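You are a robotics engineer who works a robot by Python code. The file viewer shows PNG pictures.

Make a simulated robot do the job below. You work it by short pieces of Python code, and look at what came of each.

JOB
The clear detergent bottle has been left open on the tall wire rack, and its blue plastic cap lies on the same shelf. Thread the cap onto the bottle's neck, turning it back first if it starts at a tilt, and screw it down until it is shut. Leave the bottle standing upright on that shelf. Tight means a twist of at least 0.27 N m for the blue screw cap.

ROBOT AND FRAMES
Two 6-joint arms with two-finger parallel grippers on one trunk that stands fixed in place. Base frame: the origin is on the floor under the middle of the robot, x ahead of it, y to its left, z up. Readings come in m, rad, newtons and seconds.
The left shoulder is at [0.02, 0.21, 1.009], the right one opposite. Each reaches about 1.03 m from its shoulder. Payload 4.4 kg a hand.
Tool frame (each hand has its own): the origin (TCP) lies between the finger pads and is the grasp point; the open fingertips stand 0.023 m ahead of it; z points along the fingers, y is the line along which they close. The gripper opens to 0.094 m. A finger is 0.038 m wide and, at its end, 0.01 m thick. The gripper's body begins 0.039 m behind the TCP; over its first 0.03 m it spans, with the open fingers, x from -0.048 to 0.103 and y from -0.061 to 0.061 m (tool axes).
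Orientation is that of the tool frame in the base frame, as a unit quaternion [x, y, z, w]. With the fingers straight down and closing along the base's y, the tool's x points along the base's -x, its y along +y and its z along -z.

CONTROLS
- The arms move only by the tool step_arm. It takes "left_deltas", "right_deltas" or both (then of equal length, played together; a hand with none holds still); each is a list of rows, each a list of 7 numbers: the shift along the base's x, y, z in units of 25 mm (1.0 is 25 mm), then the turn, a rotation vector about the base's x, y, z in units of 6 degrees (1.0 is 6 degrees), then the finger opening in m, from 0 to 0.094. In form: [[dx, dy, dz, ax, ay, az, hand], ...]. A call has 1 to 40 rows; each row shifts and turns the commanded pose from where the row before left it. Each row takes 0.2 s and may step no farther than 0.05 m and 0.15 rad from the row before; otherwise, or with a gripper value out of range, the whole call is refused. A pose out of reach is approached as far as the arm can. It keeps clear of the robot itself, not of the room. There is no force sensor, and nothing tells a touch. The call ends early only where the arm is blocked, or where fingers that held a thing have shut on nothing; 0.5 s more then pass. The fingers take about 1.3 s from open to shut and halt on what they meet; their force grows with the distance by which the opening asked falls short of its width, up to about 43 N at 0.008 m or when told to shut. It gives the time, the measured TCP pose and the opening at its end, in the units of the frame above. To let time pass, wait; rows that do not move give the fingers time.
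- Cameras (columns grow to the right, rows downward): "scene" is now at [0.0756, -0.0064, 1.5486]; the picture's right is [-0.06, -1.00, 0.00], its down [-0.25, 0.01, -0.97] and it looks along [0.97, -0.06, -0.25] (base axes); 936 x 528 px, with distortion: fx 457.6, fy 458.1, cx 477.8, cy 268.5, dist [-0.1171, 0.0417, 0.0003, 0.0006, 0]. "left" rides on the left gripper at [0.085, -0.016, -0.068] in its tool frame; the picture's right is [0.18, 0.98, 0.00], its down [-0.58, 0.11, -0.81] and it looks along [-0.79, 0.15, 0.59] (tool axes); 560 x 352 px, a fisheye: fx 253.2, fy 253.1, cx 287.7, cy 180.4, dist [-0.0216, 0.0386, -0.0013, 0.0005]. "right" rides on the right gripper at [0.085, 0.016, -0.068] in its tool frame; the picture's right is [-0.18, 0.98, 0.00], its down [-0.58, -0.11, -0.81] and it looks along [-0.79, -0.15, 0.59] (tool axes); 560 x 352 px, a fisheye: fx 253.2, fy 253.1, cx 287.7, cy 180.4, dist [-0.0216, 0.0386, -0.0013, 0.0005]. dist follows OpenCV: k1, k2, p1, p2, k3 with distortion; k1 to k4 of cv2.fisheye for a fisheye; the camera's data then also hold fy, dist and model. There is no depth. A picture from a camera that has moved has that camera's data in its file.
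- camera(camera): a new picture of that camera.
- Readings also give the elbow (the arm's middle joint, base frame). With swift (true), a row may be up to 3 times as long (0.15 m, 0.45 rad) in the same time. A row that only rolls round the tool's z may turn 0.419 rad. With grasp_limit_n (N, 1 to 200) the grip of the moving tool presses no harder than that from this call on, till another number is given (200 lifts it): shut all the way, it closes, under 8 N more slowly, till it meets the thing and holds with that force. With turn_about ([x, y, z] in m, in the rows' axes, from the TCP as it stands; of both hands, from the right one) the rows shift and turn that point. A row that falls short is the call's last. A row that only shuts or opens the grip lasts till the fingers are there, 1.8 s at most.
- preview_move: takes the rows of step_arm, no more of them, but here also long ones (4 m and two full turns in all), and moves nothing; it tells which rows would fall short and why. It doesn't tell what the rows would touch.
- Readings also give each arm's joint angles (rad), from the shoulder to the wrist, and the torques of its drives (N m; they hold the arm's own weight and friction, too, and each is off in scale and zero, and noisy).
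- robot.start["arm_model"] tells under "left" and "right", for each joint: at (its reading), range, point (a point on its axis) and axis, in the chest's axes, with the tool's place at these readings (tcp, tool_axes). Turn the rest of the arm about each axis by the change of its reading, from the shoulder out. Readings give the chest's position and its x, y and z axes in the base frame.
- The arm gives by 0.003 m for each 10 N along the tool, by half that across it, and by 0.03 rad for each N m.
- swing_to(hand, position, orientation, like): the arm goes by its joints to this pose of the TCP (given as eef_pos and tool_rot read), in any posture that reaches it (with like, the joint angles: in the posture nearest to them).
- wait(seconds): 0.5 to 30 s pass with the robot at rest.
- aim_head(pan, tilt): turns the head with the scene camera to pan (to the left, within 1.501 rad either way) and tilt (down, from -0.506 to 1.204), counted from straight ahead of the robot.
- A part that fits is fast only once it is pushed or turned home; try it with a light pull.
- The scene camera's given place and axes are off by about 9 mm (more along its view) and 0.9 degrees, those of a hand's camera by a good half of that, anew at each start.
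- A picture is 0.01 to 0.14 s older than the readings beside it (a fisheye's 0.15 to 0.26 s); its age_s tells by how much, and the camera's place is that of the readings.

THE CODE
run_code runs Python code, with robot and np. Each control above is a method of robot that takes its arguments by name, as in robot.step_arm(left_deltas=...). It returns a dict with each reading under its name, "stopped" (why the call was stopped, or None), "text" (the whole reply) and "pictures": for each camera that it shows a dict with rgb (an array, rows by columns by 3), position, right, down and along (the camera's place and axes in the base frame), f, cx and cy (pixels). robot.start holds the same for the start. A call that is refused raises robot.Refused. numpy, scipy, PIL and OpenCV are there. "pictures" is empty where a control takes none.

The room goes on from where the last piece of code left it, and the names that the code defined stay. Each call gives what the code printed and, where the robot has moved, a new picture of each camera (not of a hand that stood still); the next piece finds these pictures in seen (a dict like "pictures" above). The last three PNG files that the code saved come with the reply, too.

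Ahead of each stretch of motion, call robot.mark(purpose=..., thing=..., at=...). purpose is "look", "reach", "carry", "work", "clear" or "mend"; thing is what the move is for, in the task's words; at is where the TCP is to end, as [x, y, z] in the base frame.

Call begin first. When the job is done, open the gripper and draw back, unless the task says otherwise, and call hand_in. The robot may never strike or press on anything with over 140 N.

Request:
begin()

```text
The code runs in /workdir/runs/start0.
time: 0.0
left_eef_pos: [0.4755, 0.2355, 1.4295]
left_tool_rot: [0.0, 1.0, 0.0, 0.0]
left_width: 0.0942
left_joint angles: [-0.517, 0.192, 0.0, 1.225, -0.319, 1.887, 0.442]
left_joint torques: [-6.54, -13.36, 0.0, -8.75, -1.21, 0.07, -0.11]
left_elbow: [0.1333, 0.3056, 1.4554]
right_eef_pos: [0.4267, -0.1378, 1.43]
right_tool_rot: [0.0, 1.0, 0.0, 0.0]
right_width: 0.0939
right_joint angles: [-0.73, 0.169, 0.0, 1.339, -0.271, 1.862, 0.681]
right_joint torques: [-5.22, -8.81, -0.58, -8.77, -1.23, 0.06, 0.07]
right_elbow: [0.1084, -0.2909, 1.4633]
chest position: [-0.0014, 0.0001, 1.0082]
chest axes: [[1.0, 0.0, 0.0], [0.0, 1.0, 0.0], [0.0, 0.0, 1.0]]
head pan, tilt: [-0.061, 0.25]
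at 0 s; pictures: scene, right, left
```

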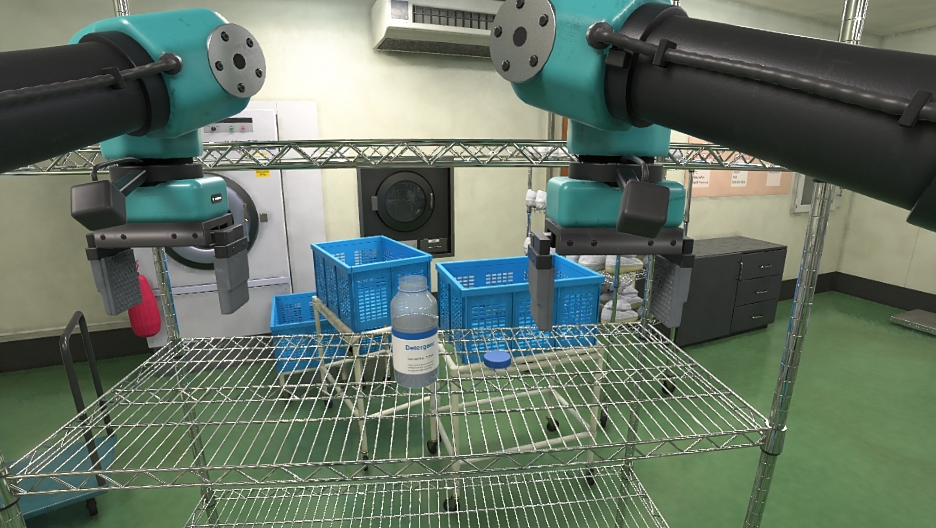

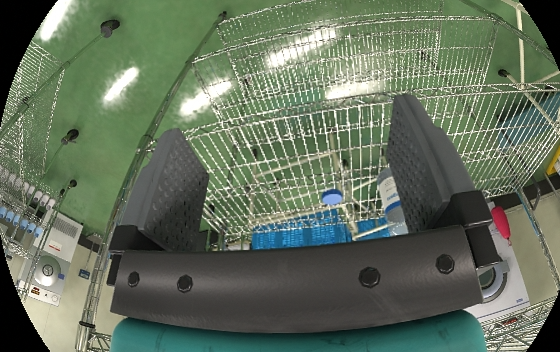

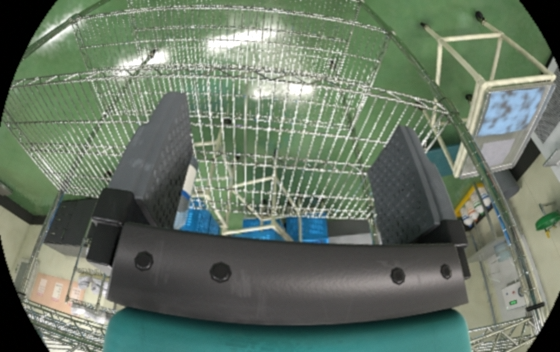

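```python
import cv2, json
from PIL import Image
print(robot.start.keys())
P=robot.start['pictures']
for k,v in P.items():
    print(k,{a:(b if a!='rgb' else b.shape) for a,b in v.items()})
print(robot.start['arm_model'])
def crop(p,x0,y0,x1,y1,s,name):
    im=Image.fromarray(p['rgb'][y0:y1,x0:x1]).resize(((x1-x0)*s,(y1-y0)*s),Image.BICUBIC); im.save(name)
crop(P['scene'],360,255,540,405,6,'a.png')
crop(P['right'],290,150,430,250,7,'b.png')
crop(P['scene'],0,0,936,528,2,'c.png')
print(robot.start['text'])
```

```text
dict_keys(['stopped', 'text', 'time', 'left_eef_pos', 'left_tool_rot', 'left_width', 'left_joint angles', 'left_joint torques', 'left_elbow', 'right_eef_pos', 'right_tool_rot', 'right_width', 'right_joint angles', 'right_joint torques', 'right_elbow', 'chest position', 'chest axes', 'head pan, tilt', 'pictures', 'arm_model'])
scene {'position': array([ 0.0756, -0.0064,  1.5486]), 'right': array([-0.0604, -0.9982,  0.    ]), 'down': array([-0.246 ,  0.0149, -0.9692]), 'along': array([ 0.9674, -0.0585, -0.2464]), 'f': 457.6, 'cx': 477.8, 'cy': 268.5, 'fy': 458.1, 'dist': array([-0.1171,  0.0417,  0.0003,  0.0006,  0.    ]), 'model': 'radial', 'age_s': 0.02, 'rgb': (528, 936, 3)}
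right {'position': array([ 0.3424, -0.1229,  1.4979]), 'right': array([1.853e-01, 9.827e-01, 1.000e-04]), 'down': array([ 0.581 , -0.1096,  0.8065]), 'along': array([ 0.7925, -0.1493, -0.5913]), 'f': 253.2, 'cx': 287.7, 'cy': 180.4, 'fy': 253.1, 'dist': array([-0.0216,  0.0386, -0.0013,  0.0005]), 'model': 'fisheye', 'age_s': 0.201, 'rgb': (352, 560, 3)}
left {'position': array([0.3899, 0.219 , 1.4983]), 'right': array([-1.827e-01,  9.831e-01,  4.000e-04]), 'down': array([0.58  , 0.1075, 0.8075]), 'along': array([ 0.7938,  0.1479, -0.5899]), 'f': 253.2, 'cx': 287.7, 'cy': 180.4, 'fy': 253.1, 'dist': array([-0.0216,  0.0386, -0.0013,  0.0005]), 'model': 'fisheye', 'age_s': 0.218, 'rgb': (352, 560, 3)}
{'left': {'at': [-0.51644, 0.19164, 0.0, 1.2254, -0.31905, 1.88722, 0.44122], 'range': [[-2.25147, 2.25147], [-1.46608, 2.05949], [0.0, 0.0], [0.03491, 2.56563], [-2.86234, 2.86234], [-2.00713, 2.00713], [-3.00197, 3.00197]], 'point': [[0.02, 0.1484, -0.1677], [0.02, 0.2096, 0.0], [0.0432, 0.2444, 0.1339], [0.1325, 0.3043, 0.4458], [0.2289, 0.273, 0.5197], [0.4755, 0.2347, 0.598], [0.4755, 0.2347, 0.528]], 'axis': [[0.0, 0.3429, 0.9394], [0.4938, 0.8168, -0.2982], [0.0, 0.0, 0.0], [0.4938, 0.8168, -0.2982], [-0.8593, 0.4059, -0.3111], [0.4271, 0.9042, 0.0], [0.0, 0.0, 1.0]], 'slides': [False, False, False, False, False, False, False], 'tcp': [0.4755, 0.2347, 0.421], 'tool_axes': [[-1.0, 0.0001, 0.0], [0.0001, 1.0, 0.0], [0.0, 0.0, -1.0]]}, 'right': {'at': [-0.72902, 0.16877, 0.0, 1.33797, -0.27035, 1.86296, 0.68033], 'range': [[-2.25147, 2.25147], [-1.46608, 2.05949], [0.0, 0.0], [0.03491, 2.56563], [-2.86234, 2.86234], [-2.00713, 2.00713], [-3.00197, 3.00197]], 'point': [[0.02, -0.1484, -0.1677], [0.02, -0.2096, 0.0], [0.0376, -0.2423, 0.1353], [0.1088, -0.2909, 0.4537], [0.195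, -0.2351, 0.5257], [0.4269, -0.1383, 0.5983], [0.4269, -0.1383, 0.5283]], 'axis': [[0.0, 0.3429, -0.9394], [-0.6661, 0.7006, 0.2558], [0.0, 0.0, 0.0], [-0.6661, 0.7006, 0.2558], [0.7443, 0.6025, 0.2881], [-0.6292, 0.7773, 0.0], [0.0, 0.0001, -1.0]], 'slides': [False, False, False, False, False, False, False], 'tcp': [0.4269, -0.1383, 0.4213], 'tool_axes': [[-1.0, -0.0001, 0.0], [-0.0001, 1.0, 0.0001], [0.0, 0.0001, -1.0]]}}
time: 0.0
left_eef_pos: [0.4755, 0.2355, 1.4295]
left_tool_rot: [0.0, 1.0, 0.0, 0.0]
left_width: 0.0942
left_joint angles: [-0.517, 0.192, 0.0, 1.225, -0.319, 1.887, 0.442]
left_joint torques: [-6.54, -13.36, 0.0, -8.75, -1.21, 0.07, -0.11]
left_elbow: [0.1333, 0.3056, 1.4554]
right_eef_pos: [0.4267, -0.1378, 1.43]
right_tool_rot: [0.0, 1.0, 0.0, 0.0]
right_width: 0.0939
right_joint angles: [-0.73, 0.169, 0.0, 1.339, -0.271, 1.862, 0.681]
right_joint torques: [-5.22, -8.81, -0.58, -8.77, -1.23, 0.06, 0.07]
right_elbow: [0.1084, -0.2909, 1.4633]
chest position: [-0.0014, 0.0001, 1.0082]
chest axes: [[1.0, 0.0, 0.0], [0.0, 1.0, 0.0], [0.0, 0.0, 1.0]]
head pan, tilt: [-0.061, 0.25]
at 0 s; pictures: a.png, b.png, c.png
```

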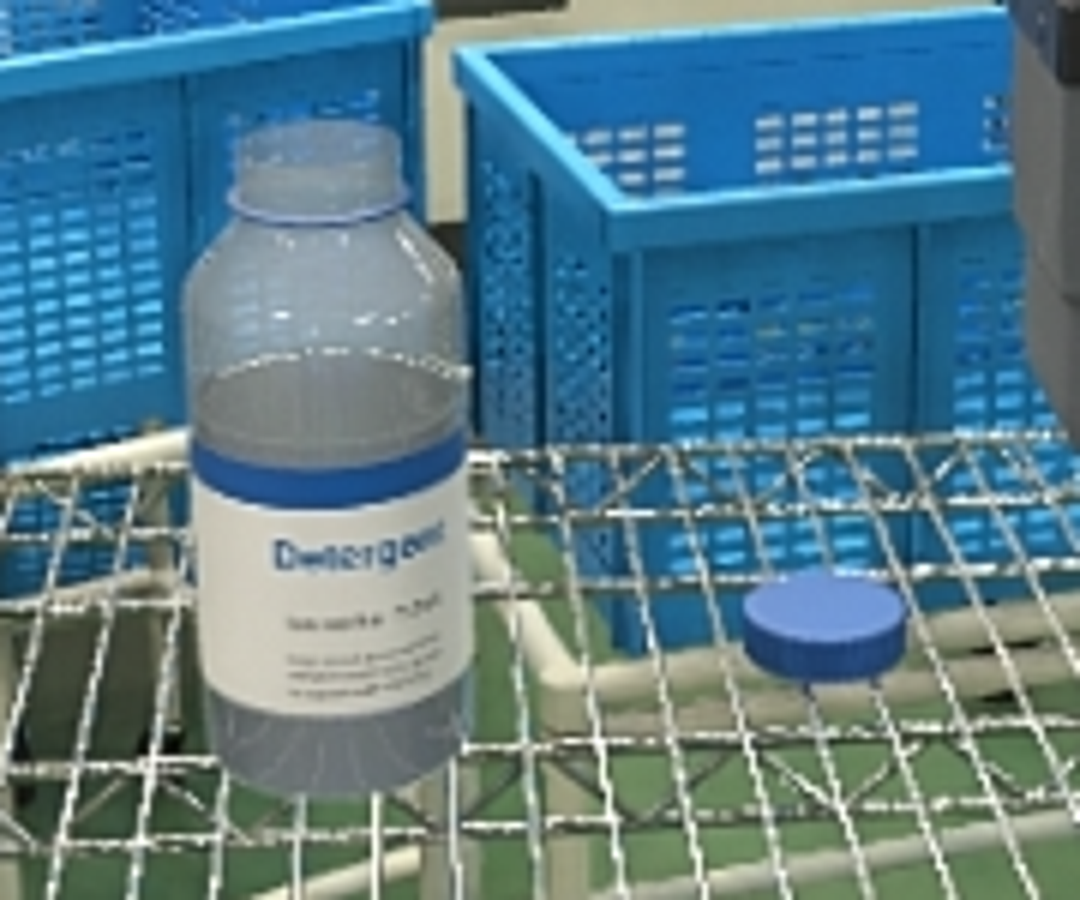

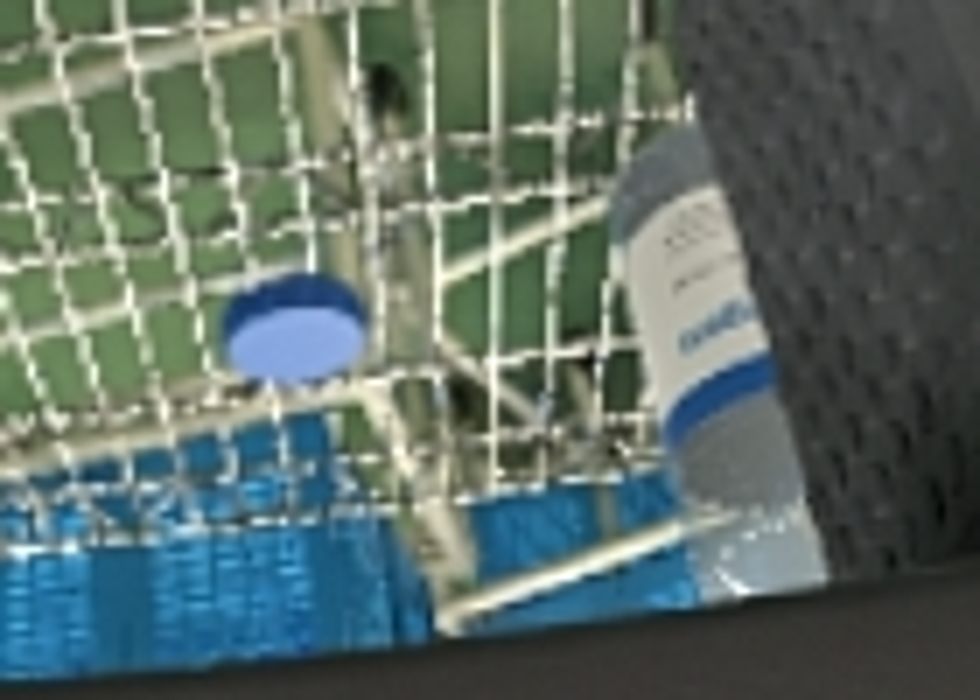

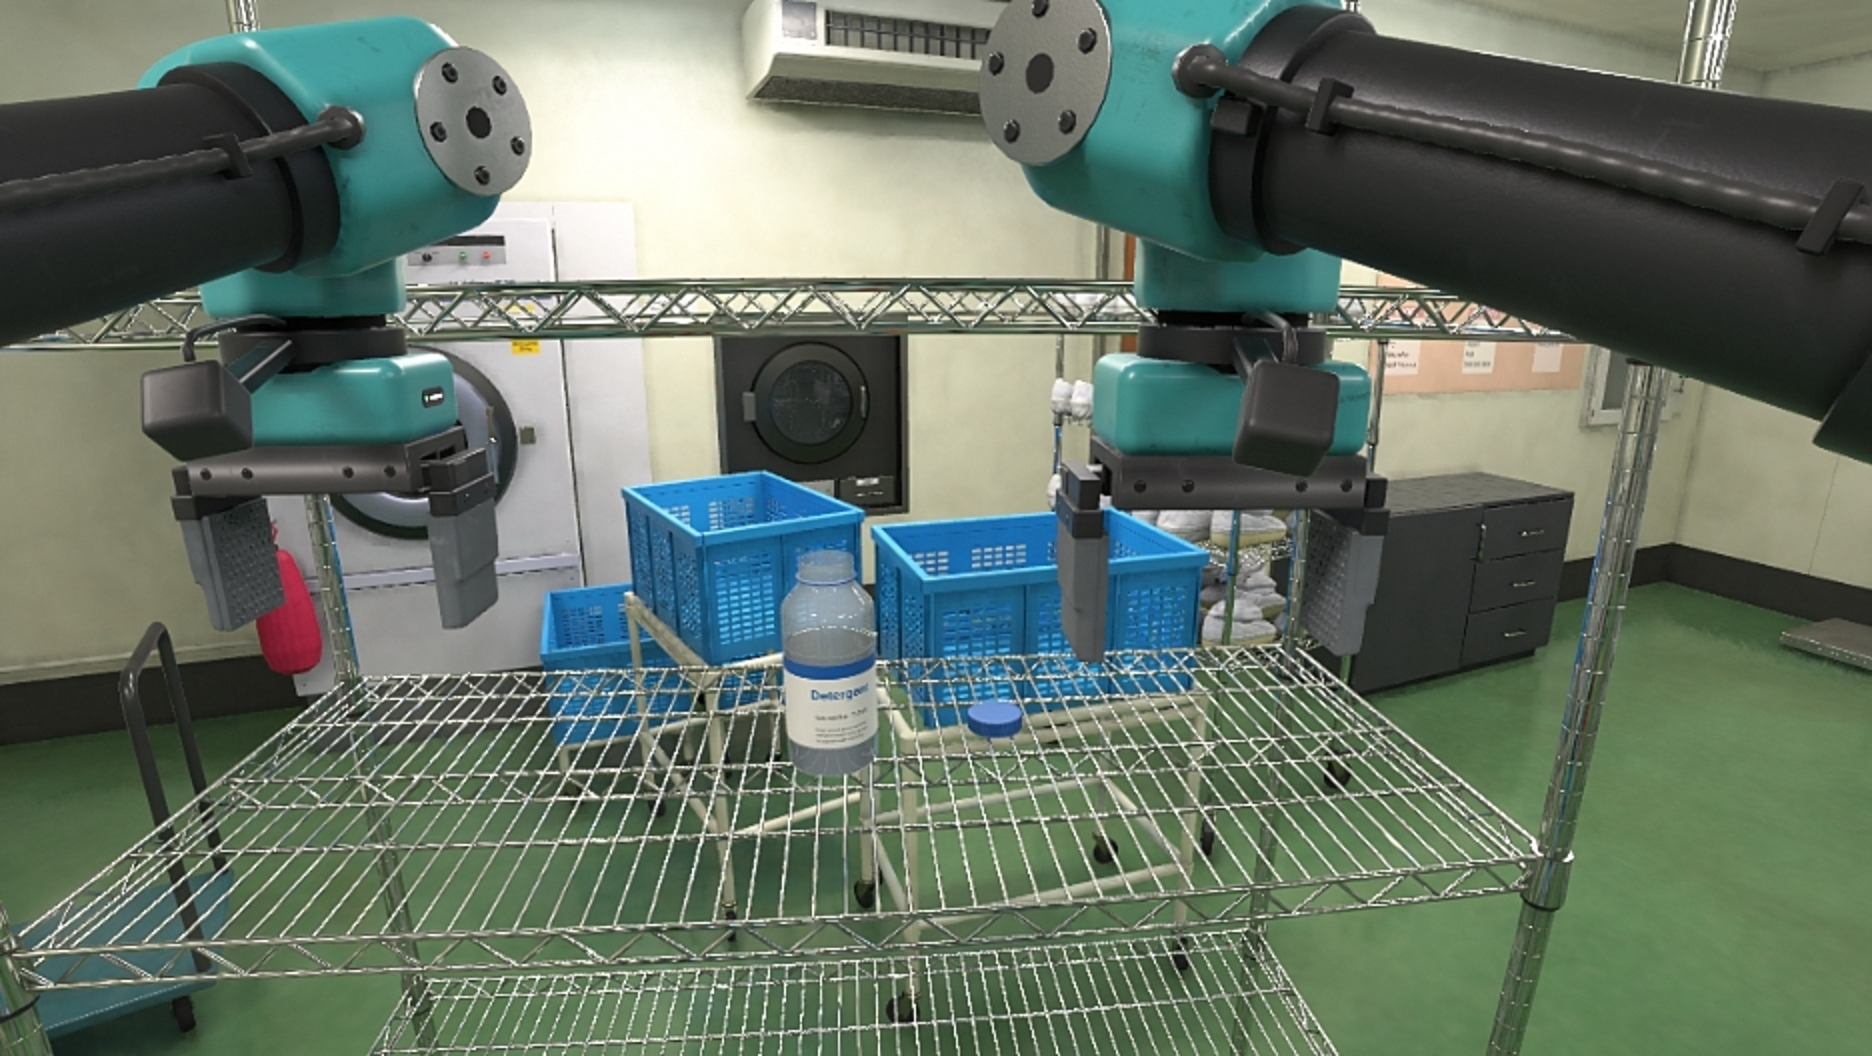

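```python
from scipy.spatial.transform import Rotation as Rot
from scipy.optimize import least_squares
np.set_printoptions(precision=4,suppress=True,linewidth=150)
def Kof(p): return np.array([[p['f'],0,p['cx']],[0,p['fy'],p['cy']],[0,0,1.]])
def Rof(p): return np.array([p['right'],p['down'],p['along']]).T
def ray(p,u,v):
    pt=np.array([[[u,v]]],float)
    if p['model']=='fisheye': n=cv2.fisheye.undistortPoints(pt,Kof(p),np.array(p['dist'],float))
    else: n=cv2.undistortPointsIter(pt,Kof(p),np.array(p['dist'],float),None,None,(3,100,1e-9))
    d=Rof(p)@np.array([n[0,0,0],n[0,0,1],1]); return d/np.linalg.norm(d)
def proj(p,X):
    X=np.atleast_2d(np.array(X,float)); C=(X-p['position'])@Rof(p)
    if p['model']=='fisheye':
        r=np.hypot(C[:,0],C[:,1]); th=np.arctan2(r,C[:,2]); k=p['dist']
        td=th*(1+k[0]*th**2+k[1]*th**4+k[2]*th**6+k[3]*th**8)
        return np.c_[p['cx']+p['f']*td*C[:,0]/r,p['cy']+p['fy']*td*C[:,1]/r]
    uv,_=cv2.projectPoints(C,np.zeros(3),np.zeros(3),Kof(p),np.array(p['dist'],float)); return uv[:,0]
def tri(obs):
    A=np.zeros((3,3));b=np.zeros(3)
    for p,u,v in obs:
        d=ray(p,u,v);M=np.eye(3)-np.outer(d,d);A+=M;b+=M@p['position']
    X=np.linalg.solve(A,b)
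    return X,[ (proj(p,X)[0]-[u,v]).round(1) for p,u,v in obs]
def onz(p,u,v,z):
    d=ray(p,u,v);return p['position']+d*(z-p['position'][2])/d[2]
S0,R0,L0=P['scene'],P['right'],P['left']
print('cap top',tri([(S0,360+825/6-.5,255+607/6-.5),(R0,290+296/7-.5,150+346/7-.5)]))
crop(R0,0,0,560,352,3,'a.png');crop(L0,0,0,560,352,3,'b.png')
```

```text
cap top (array([ 0.9589, -0.1062,  1.1271]), [array([2.7, 2.6]), array([2.1, 1.7])])
at 0 s; pictures: a.png, b.png
```

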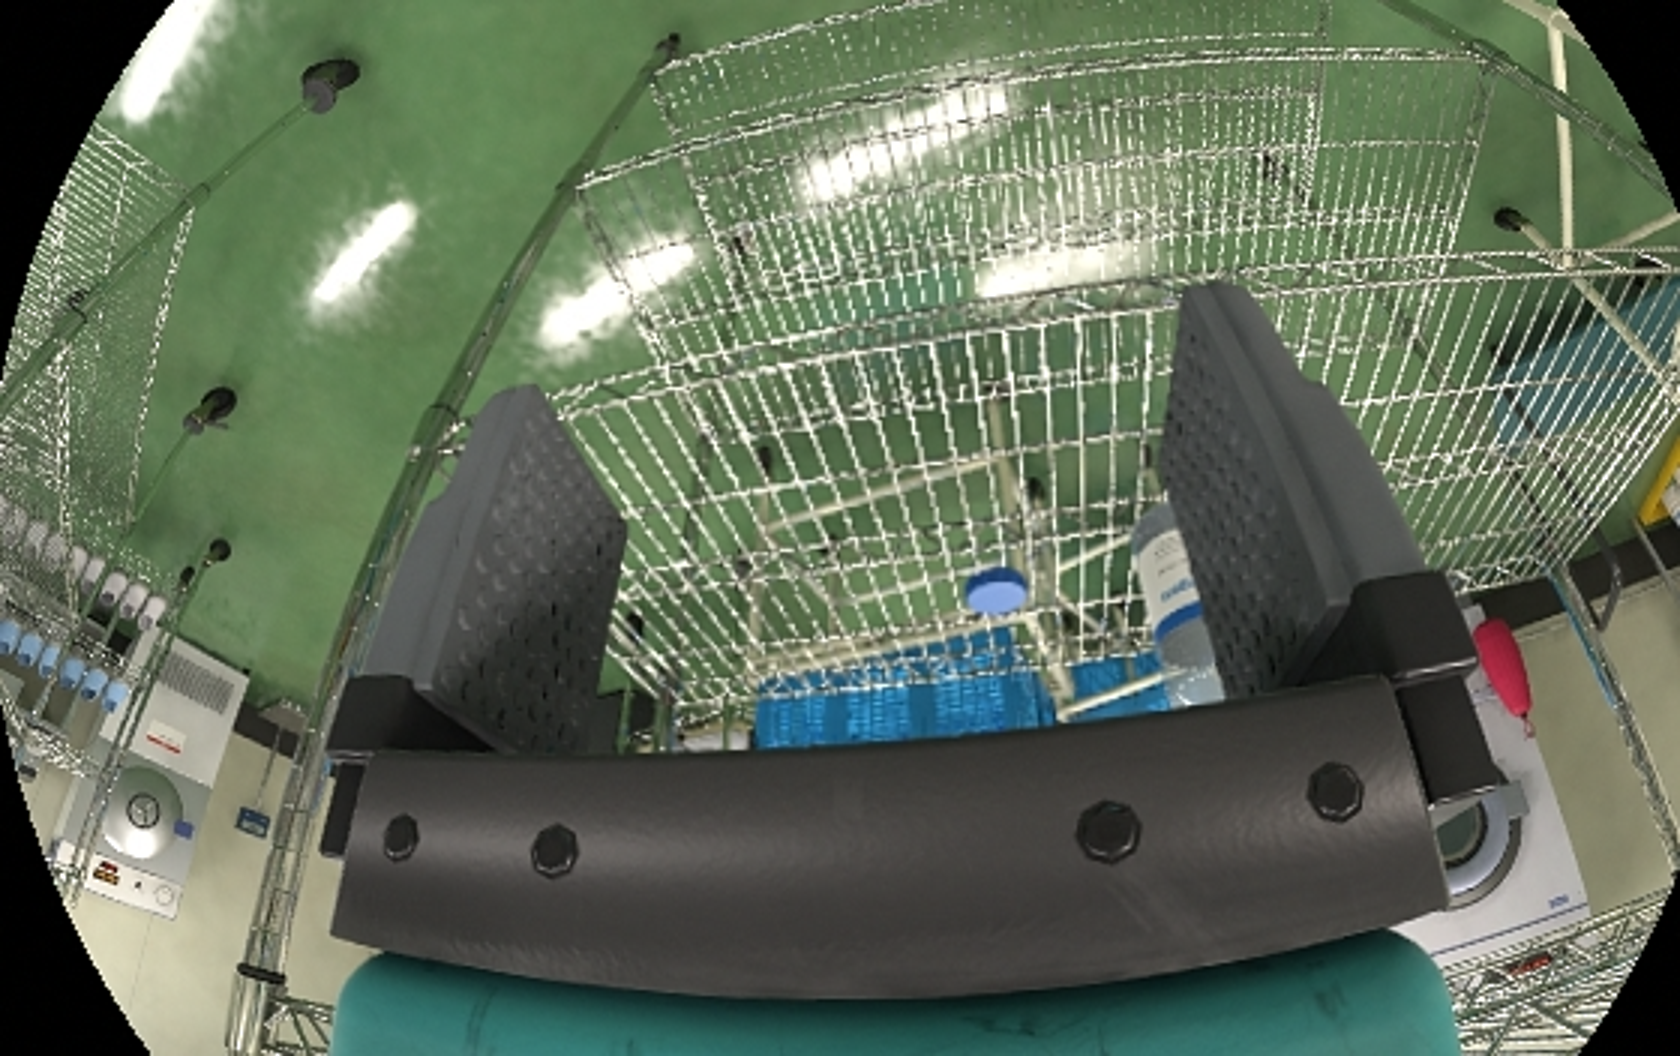

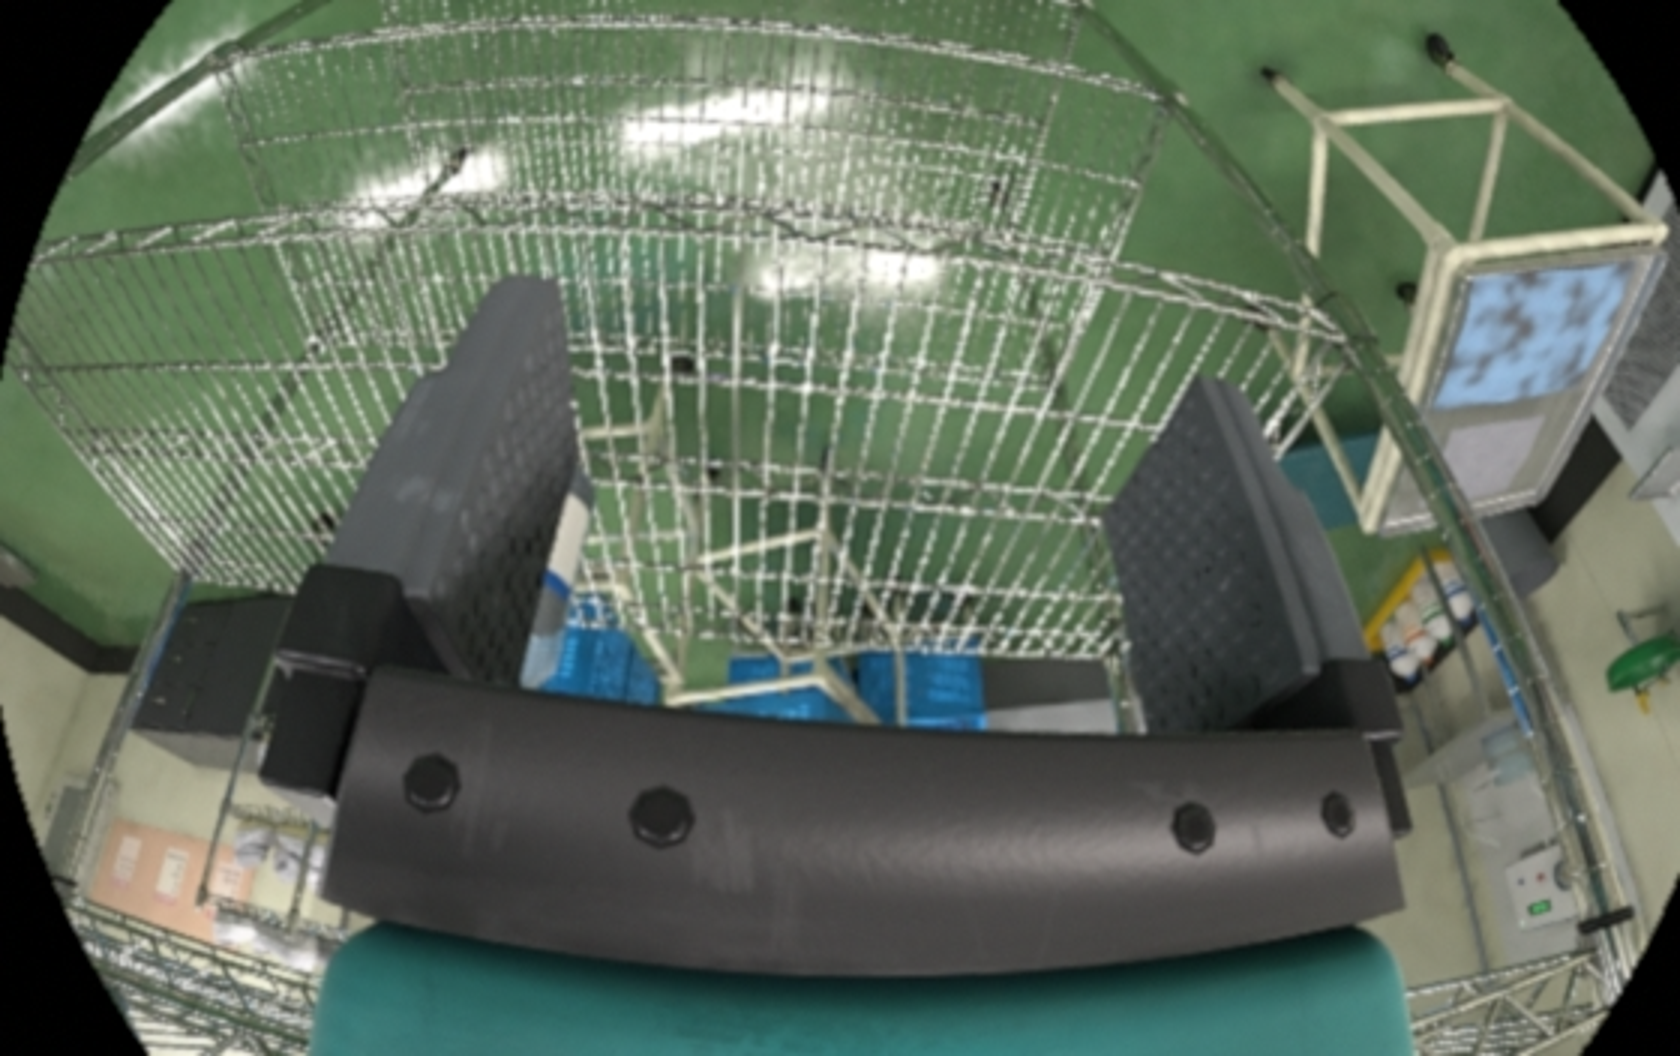

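```python
print('FR',tri([(S0,1550/2,858/2),(R0,428/3,452/3)]))
print('RL',tri([(S0,350/2,682/2),(R0,1545/3,568/3),(L0,1118/3,655/3)]))
print('RR',tri([(S0,1292/2,645/2),(L0,185/3,572/3),(R0,665/3,715/3)]))
print('FL',tri([(S0,0/2,945/2),(L0,1350/3,340/3)]))
crop(S0,700,380,820,500,8,'a.png');crop(R0,110,110,210,190,10,'b.png');crop(L0,160,140,240,240,10,'c.png')
```

```text
FR (array([ 0.6483, -0.517 ,  1.1359]), [array([ 2.6, -1.6]), array([ 1.7, -1.1])])
RL (array([1.1296, 0.6813, 1.0903]), [array([4.1, 5.4]), array([1.8, 1. ]), array([0.8, 2.1])])
RR (array([ 1.1092, -0.5001,  1.1385]), [array([3.2, 0.1]), array([-1.1,  3.1]), array([ 2.5, -3.2])])
FL (array([0.5782, 0.58  , 1.1553]), [array([7.4, 0.1]), array([3.3, 0.4])])
at 0 s; pictures: a.png, b.png, c.png
```

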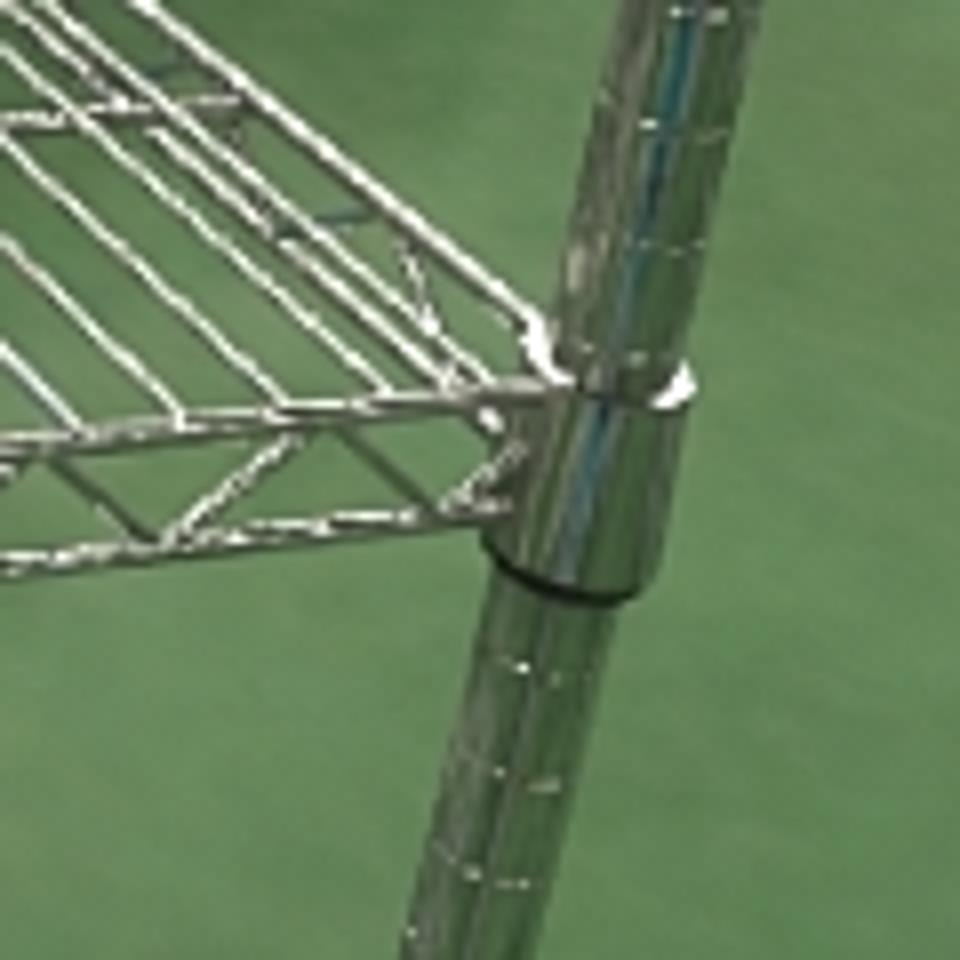

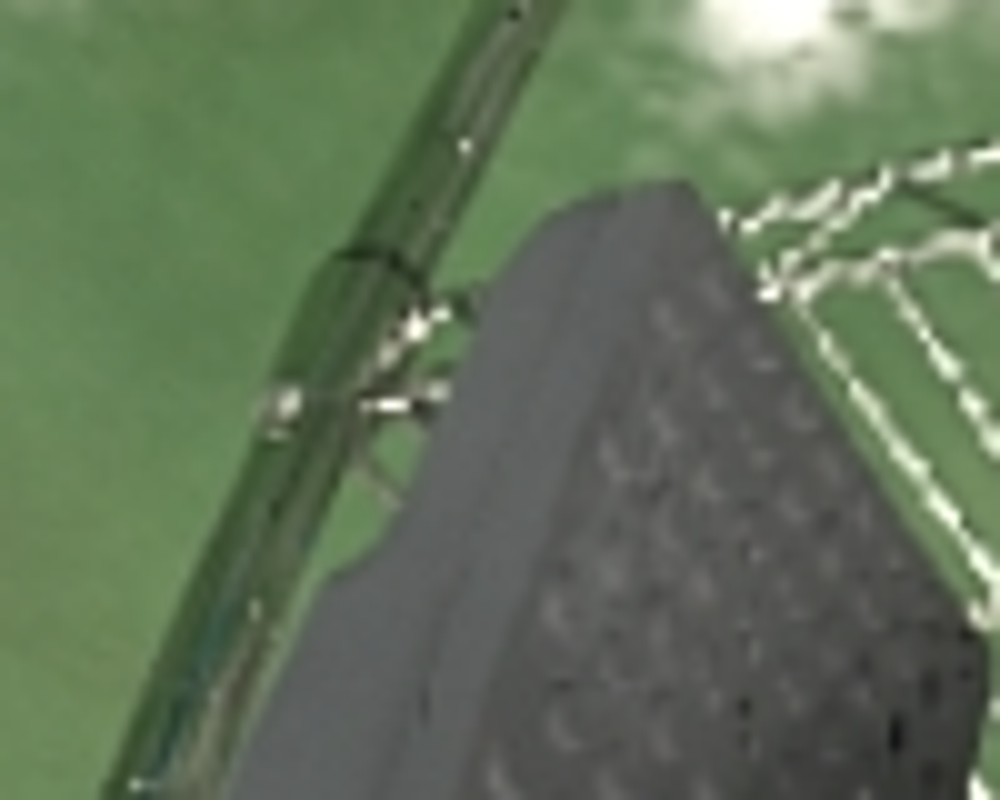

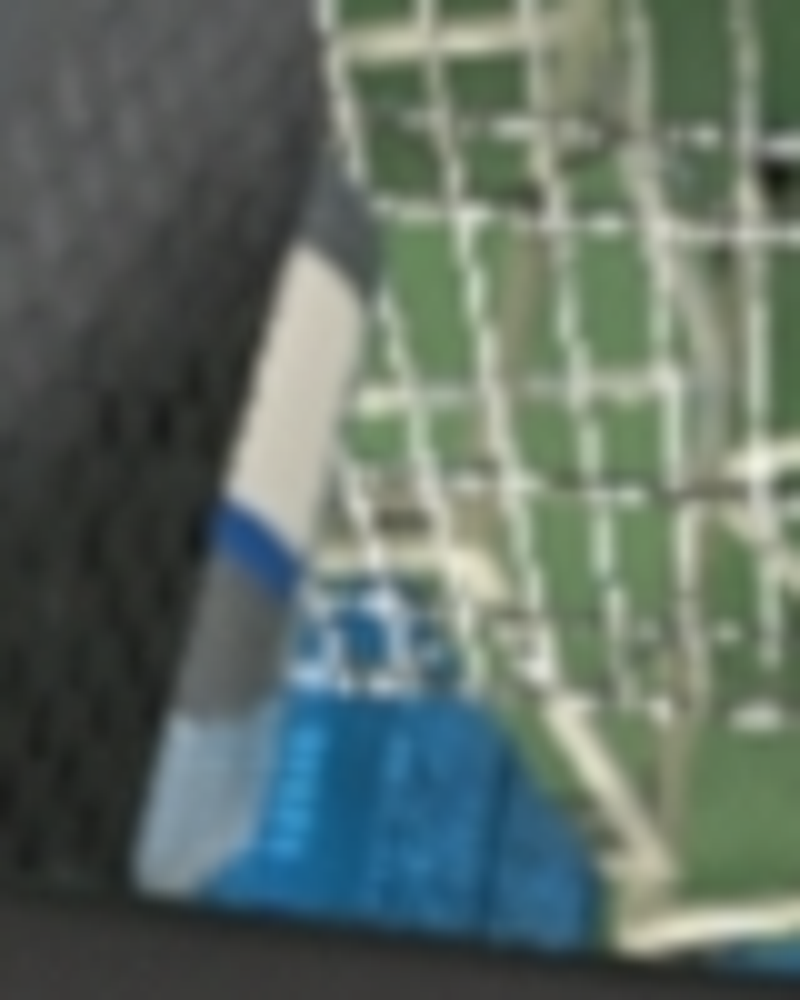

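```python
from PIL import ImageDraw
def gcrop(p,x0,y0,x1,y1,s,name,pts=None,gamma=1.0,step=10,curves=None):
    a=p['rgb'][y0:y1,x0:x1].astype(float)/255
    a=(np.clip(a**gamma,0,1)*255).astype(np.uint8)
    im=Image.fromarray(a).resize(((x1-x0)*s,(y1-y0)*s),Image.BICUBIC);d=ImageDraw.Draw(im)
    T=lambda u,v:((u-x0+.5)*s,(v-y0+.5)*s)
    for u in range((x0//step+1)*step,x1,step):
        X=T(u,0)[0]; d.line([X,0,X,8],fill=(255,255,0)); d.text((X+2,8),str(u),fill=(255,255,0))
    for v in range((y0//step+1)*step,y1,step):
        Y=T(0,v)[1]; d.line([0,Y,8,Y],fill=(255,255,0)); d.text((10,Y-5),str(v),fill=(255,255,0))
    if pts is not None:
        for u,v in pts:
            X,Y=T(u,v); d.ellipse([X-2,Y-2,X+2,Y+2],fill=(255,0,0))
    if curves is not None:
        for c in curves: d.line([T(u,v) for u,v in c],fill=(255,0,0),width=1)
    im.save(name)
def avgpic(cam,n=6):
    ps=[robot.camera(camera=cam)['pictures'][cam] for i in range(n)]
    p=dict(ps[-1]); p['rgb']=np.mean([q['rgb'].astype(float) for q in ps],0).round().astype(np.uint8); return p
r=robot.camera(camera='right'); print(r['text'])
gcrop(R0,100,110,230,310,6,'a.png',gamma=.6);gcrop(R0,350,80,510,300,6,'b.png',gamma=.6);gcrop(S0,515,140,715,340,6,'c.png',gamma=.6)
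```

```text
taken
at 0 s; pictures: a.png, b.png, c.png
```

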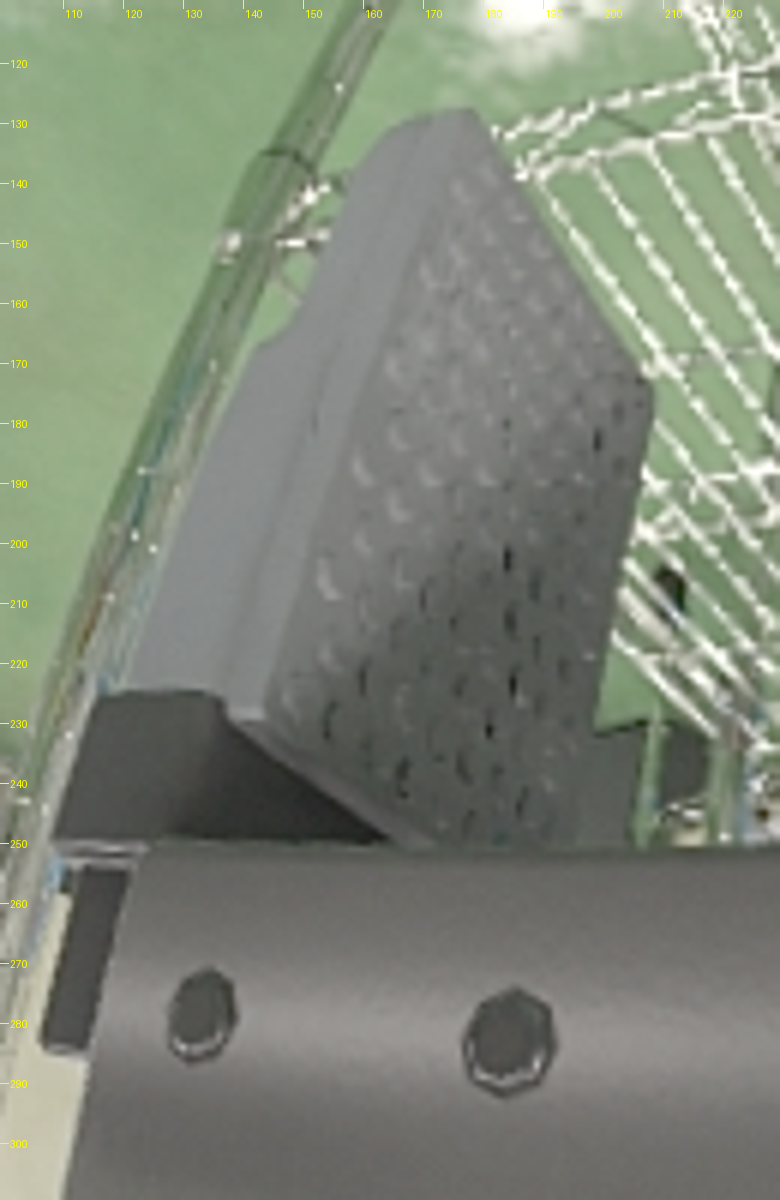

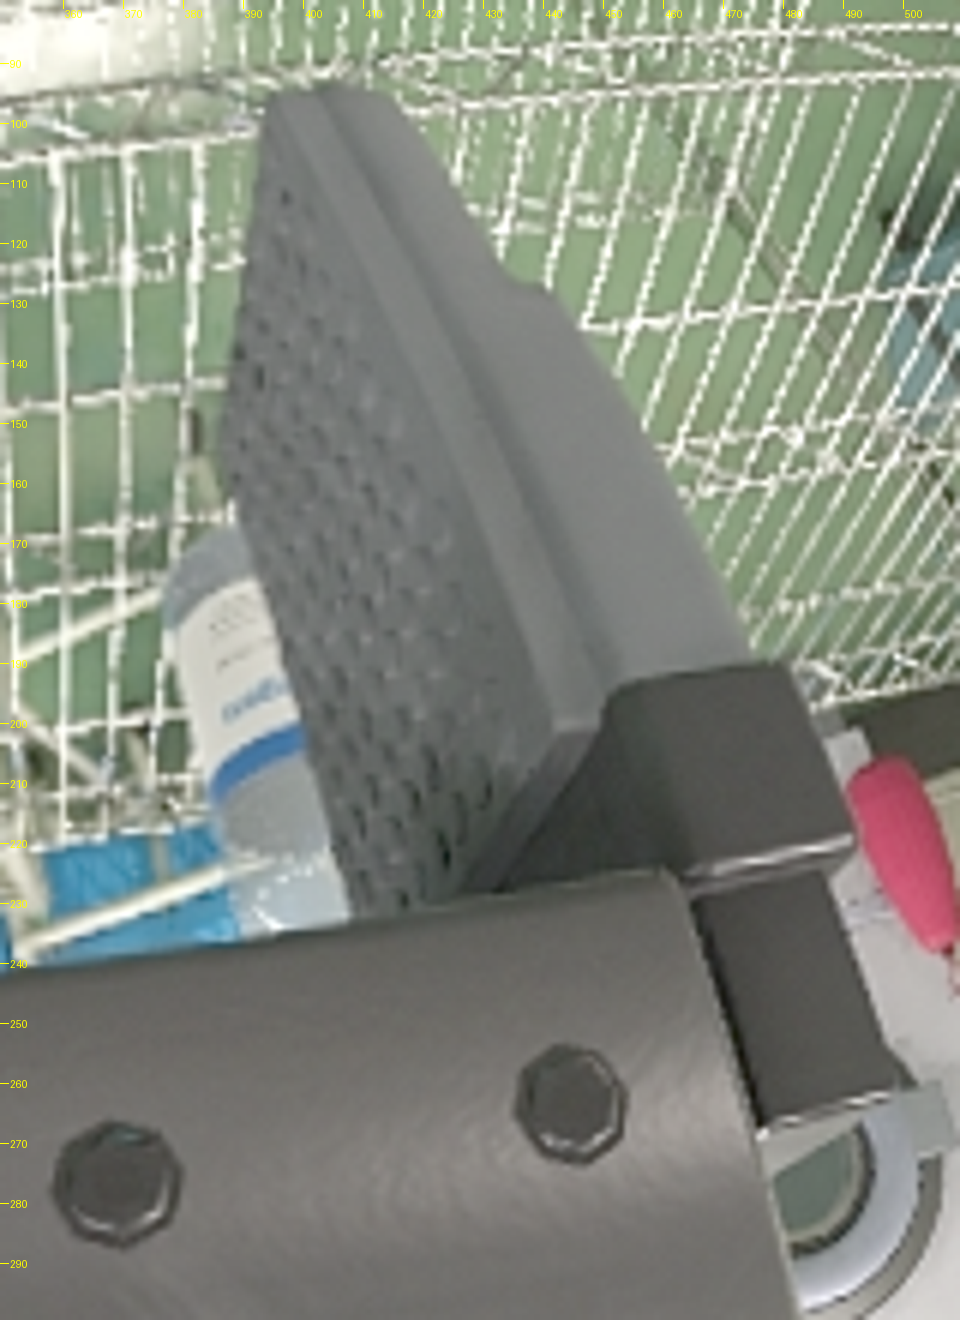

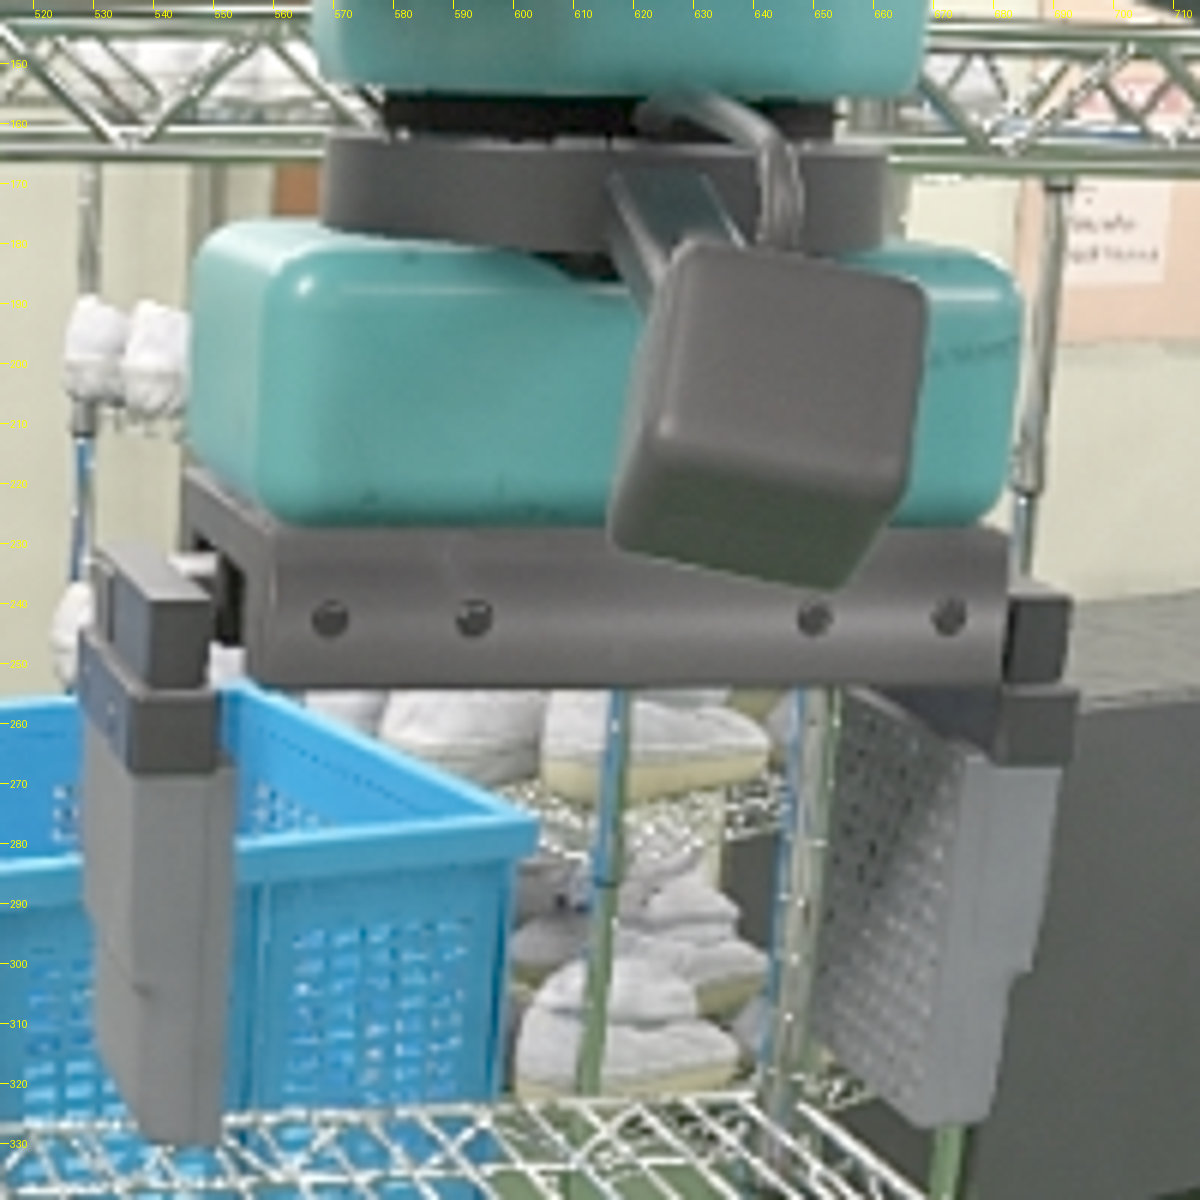

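```python
gcrop(L0,80,80,240,300,6,'a.png',gamma=.6);gcrop(L0,350,110,480,310,6,'b.png',gamma=.6);gcrop(S0,60,140,260,330,6,'c.png',gamma=.6)
```

```text
at 0 s; pictures: a.png, b.png, c.png
```

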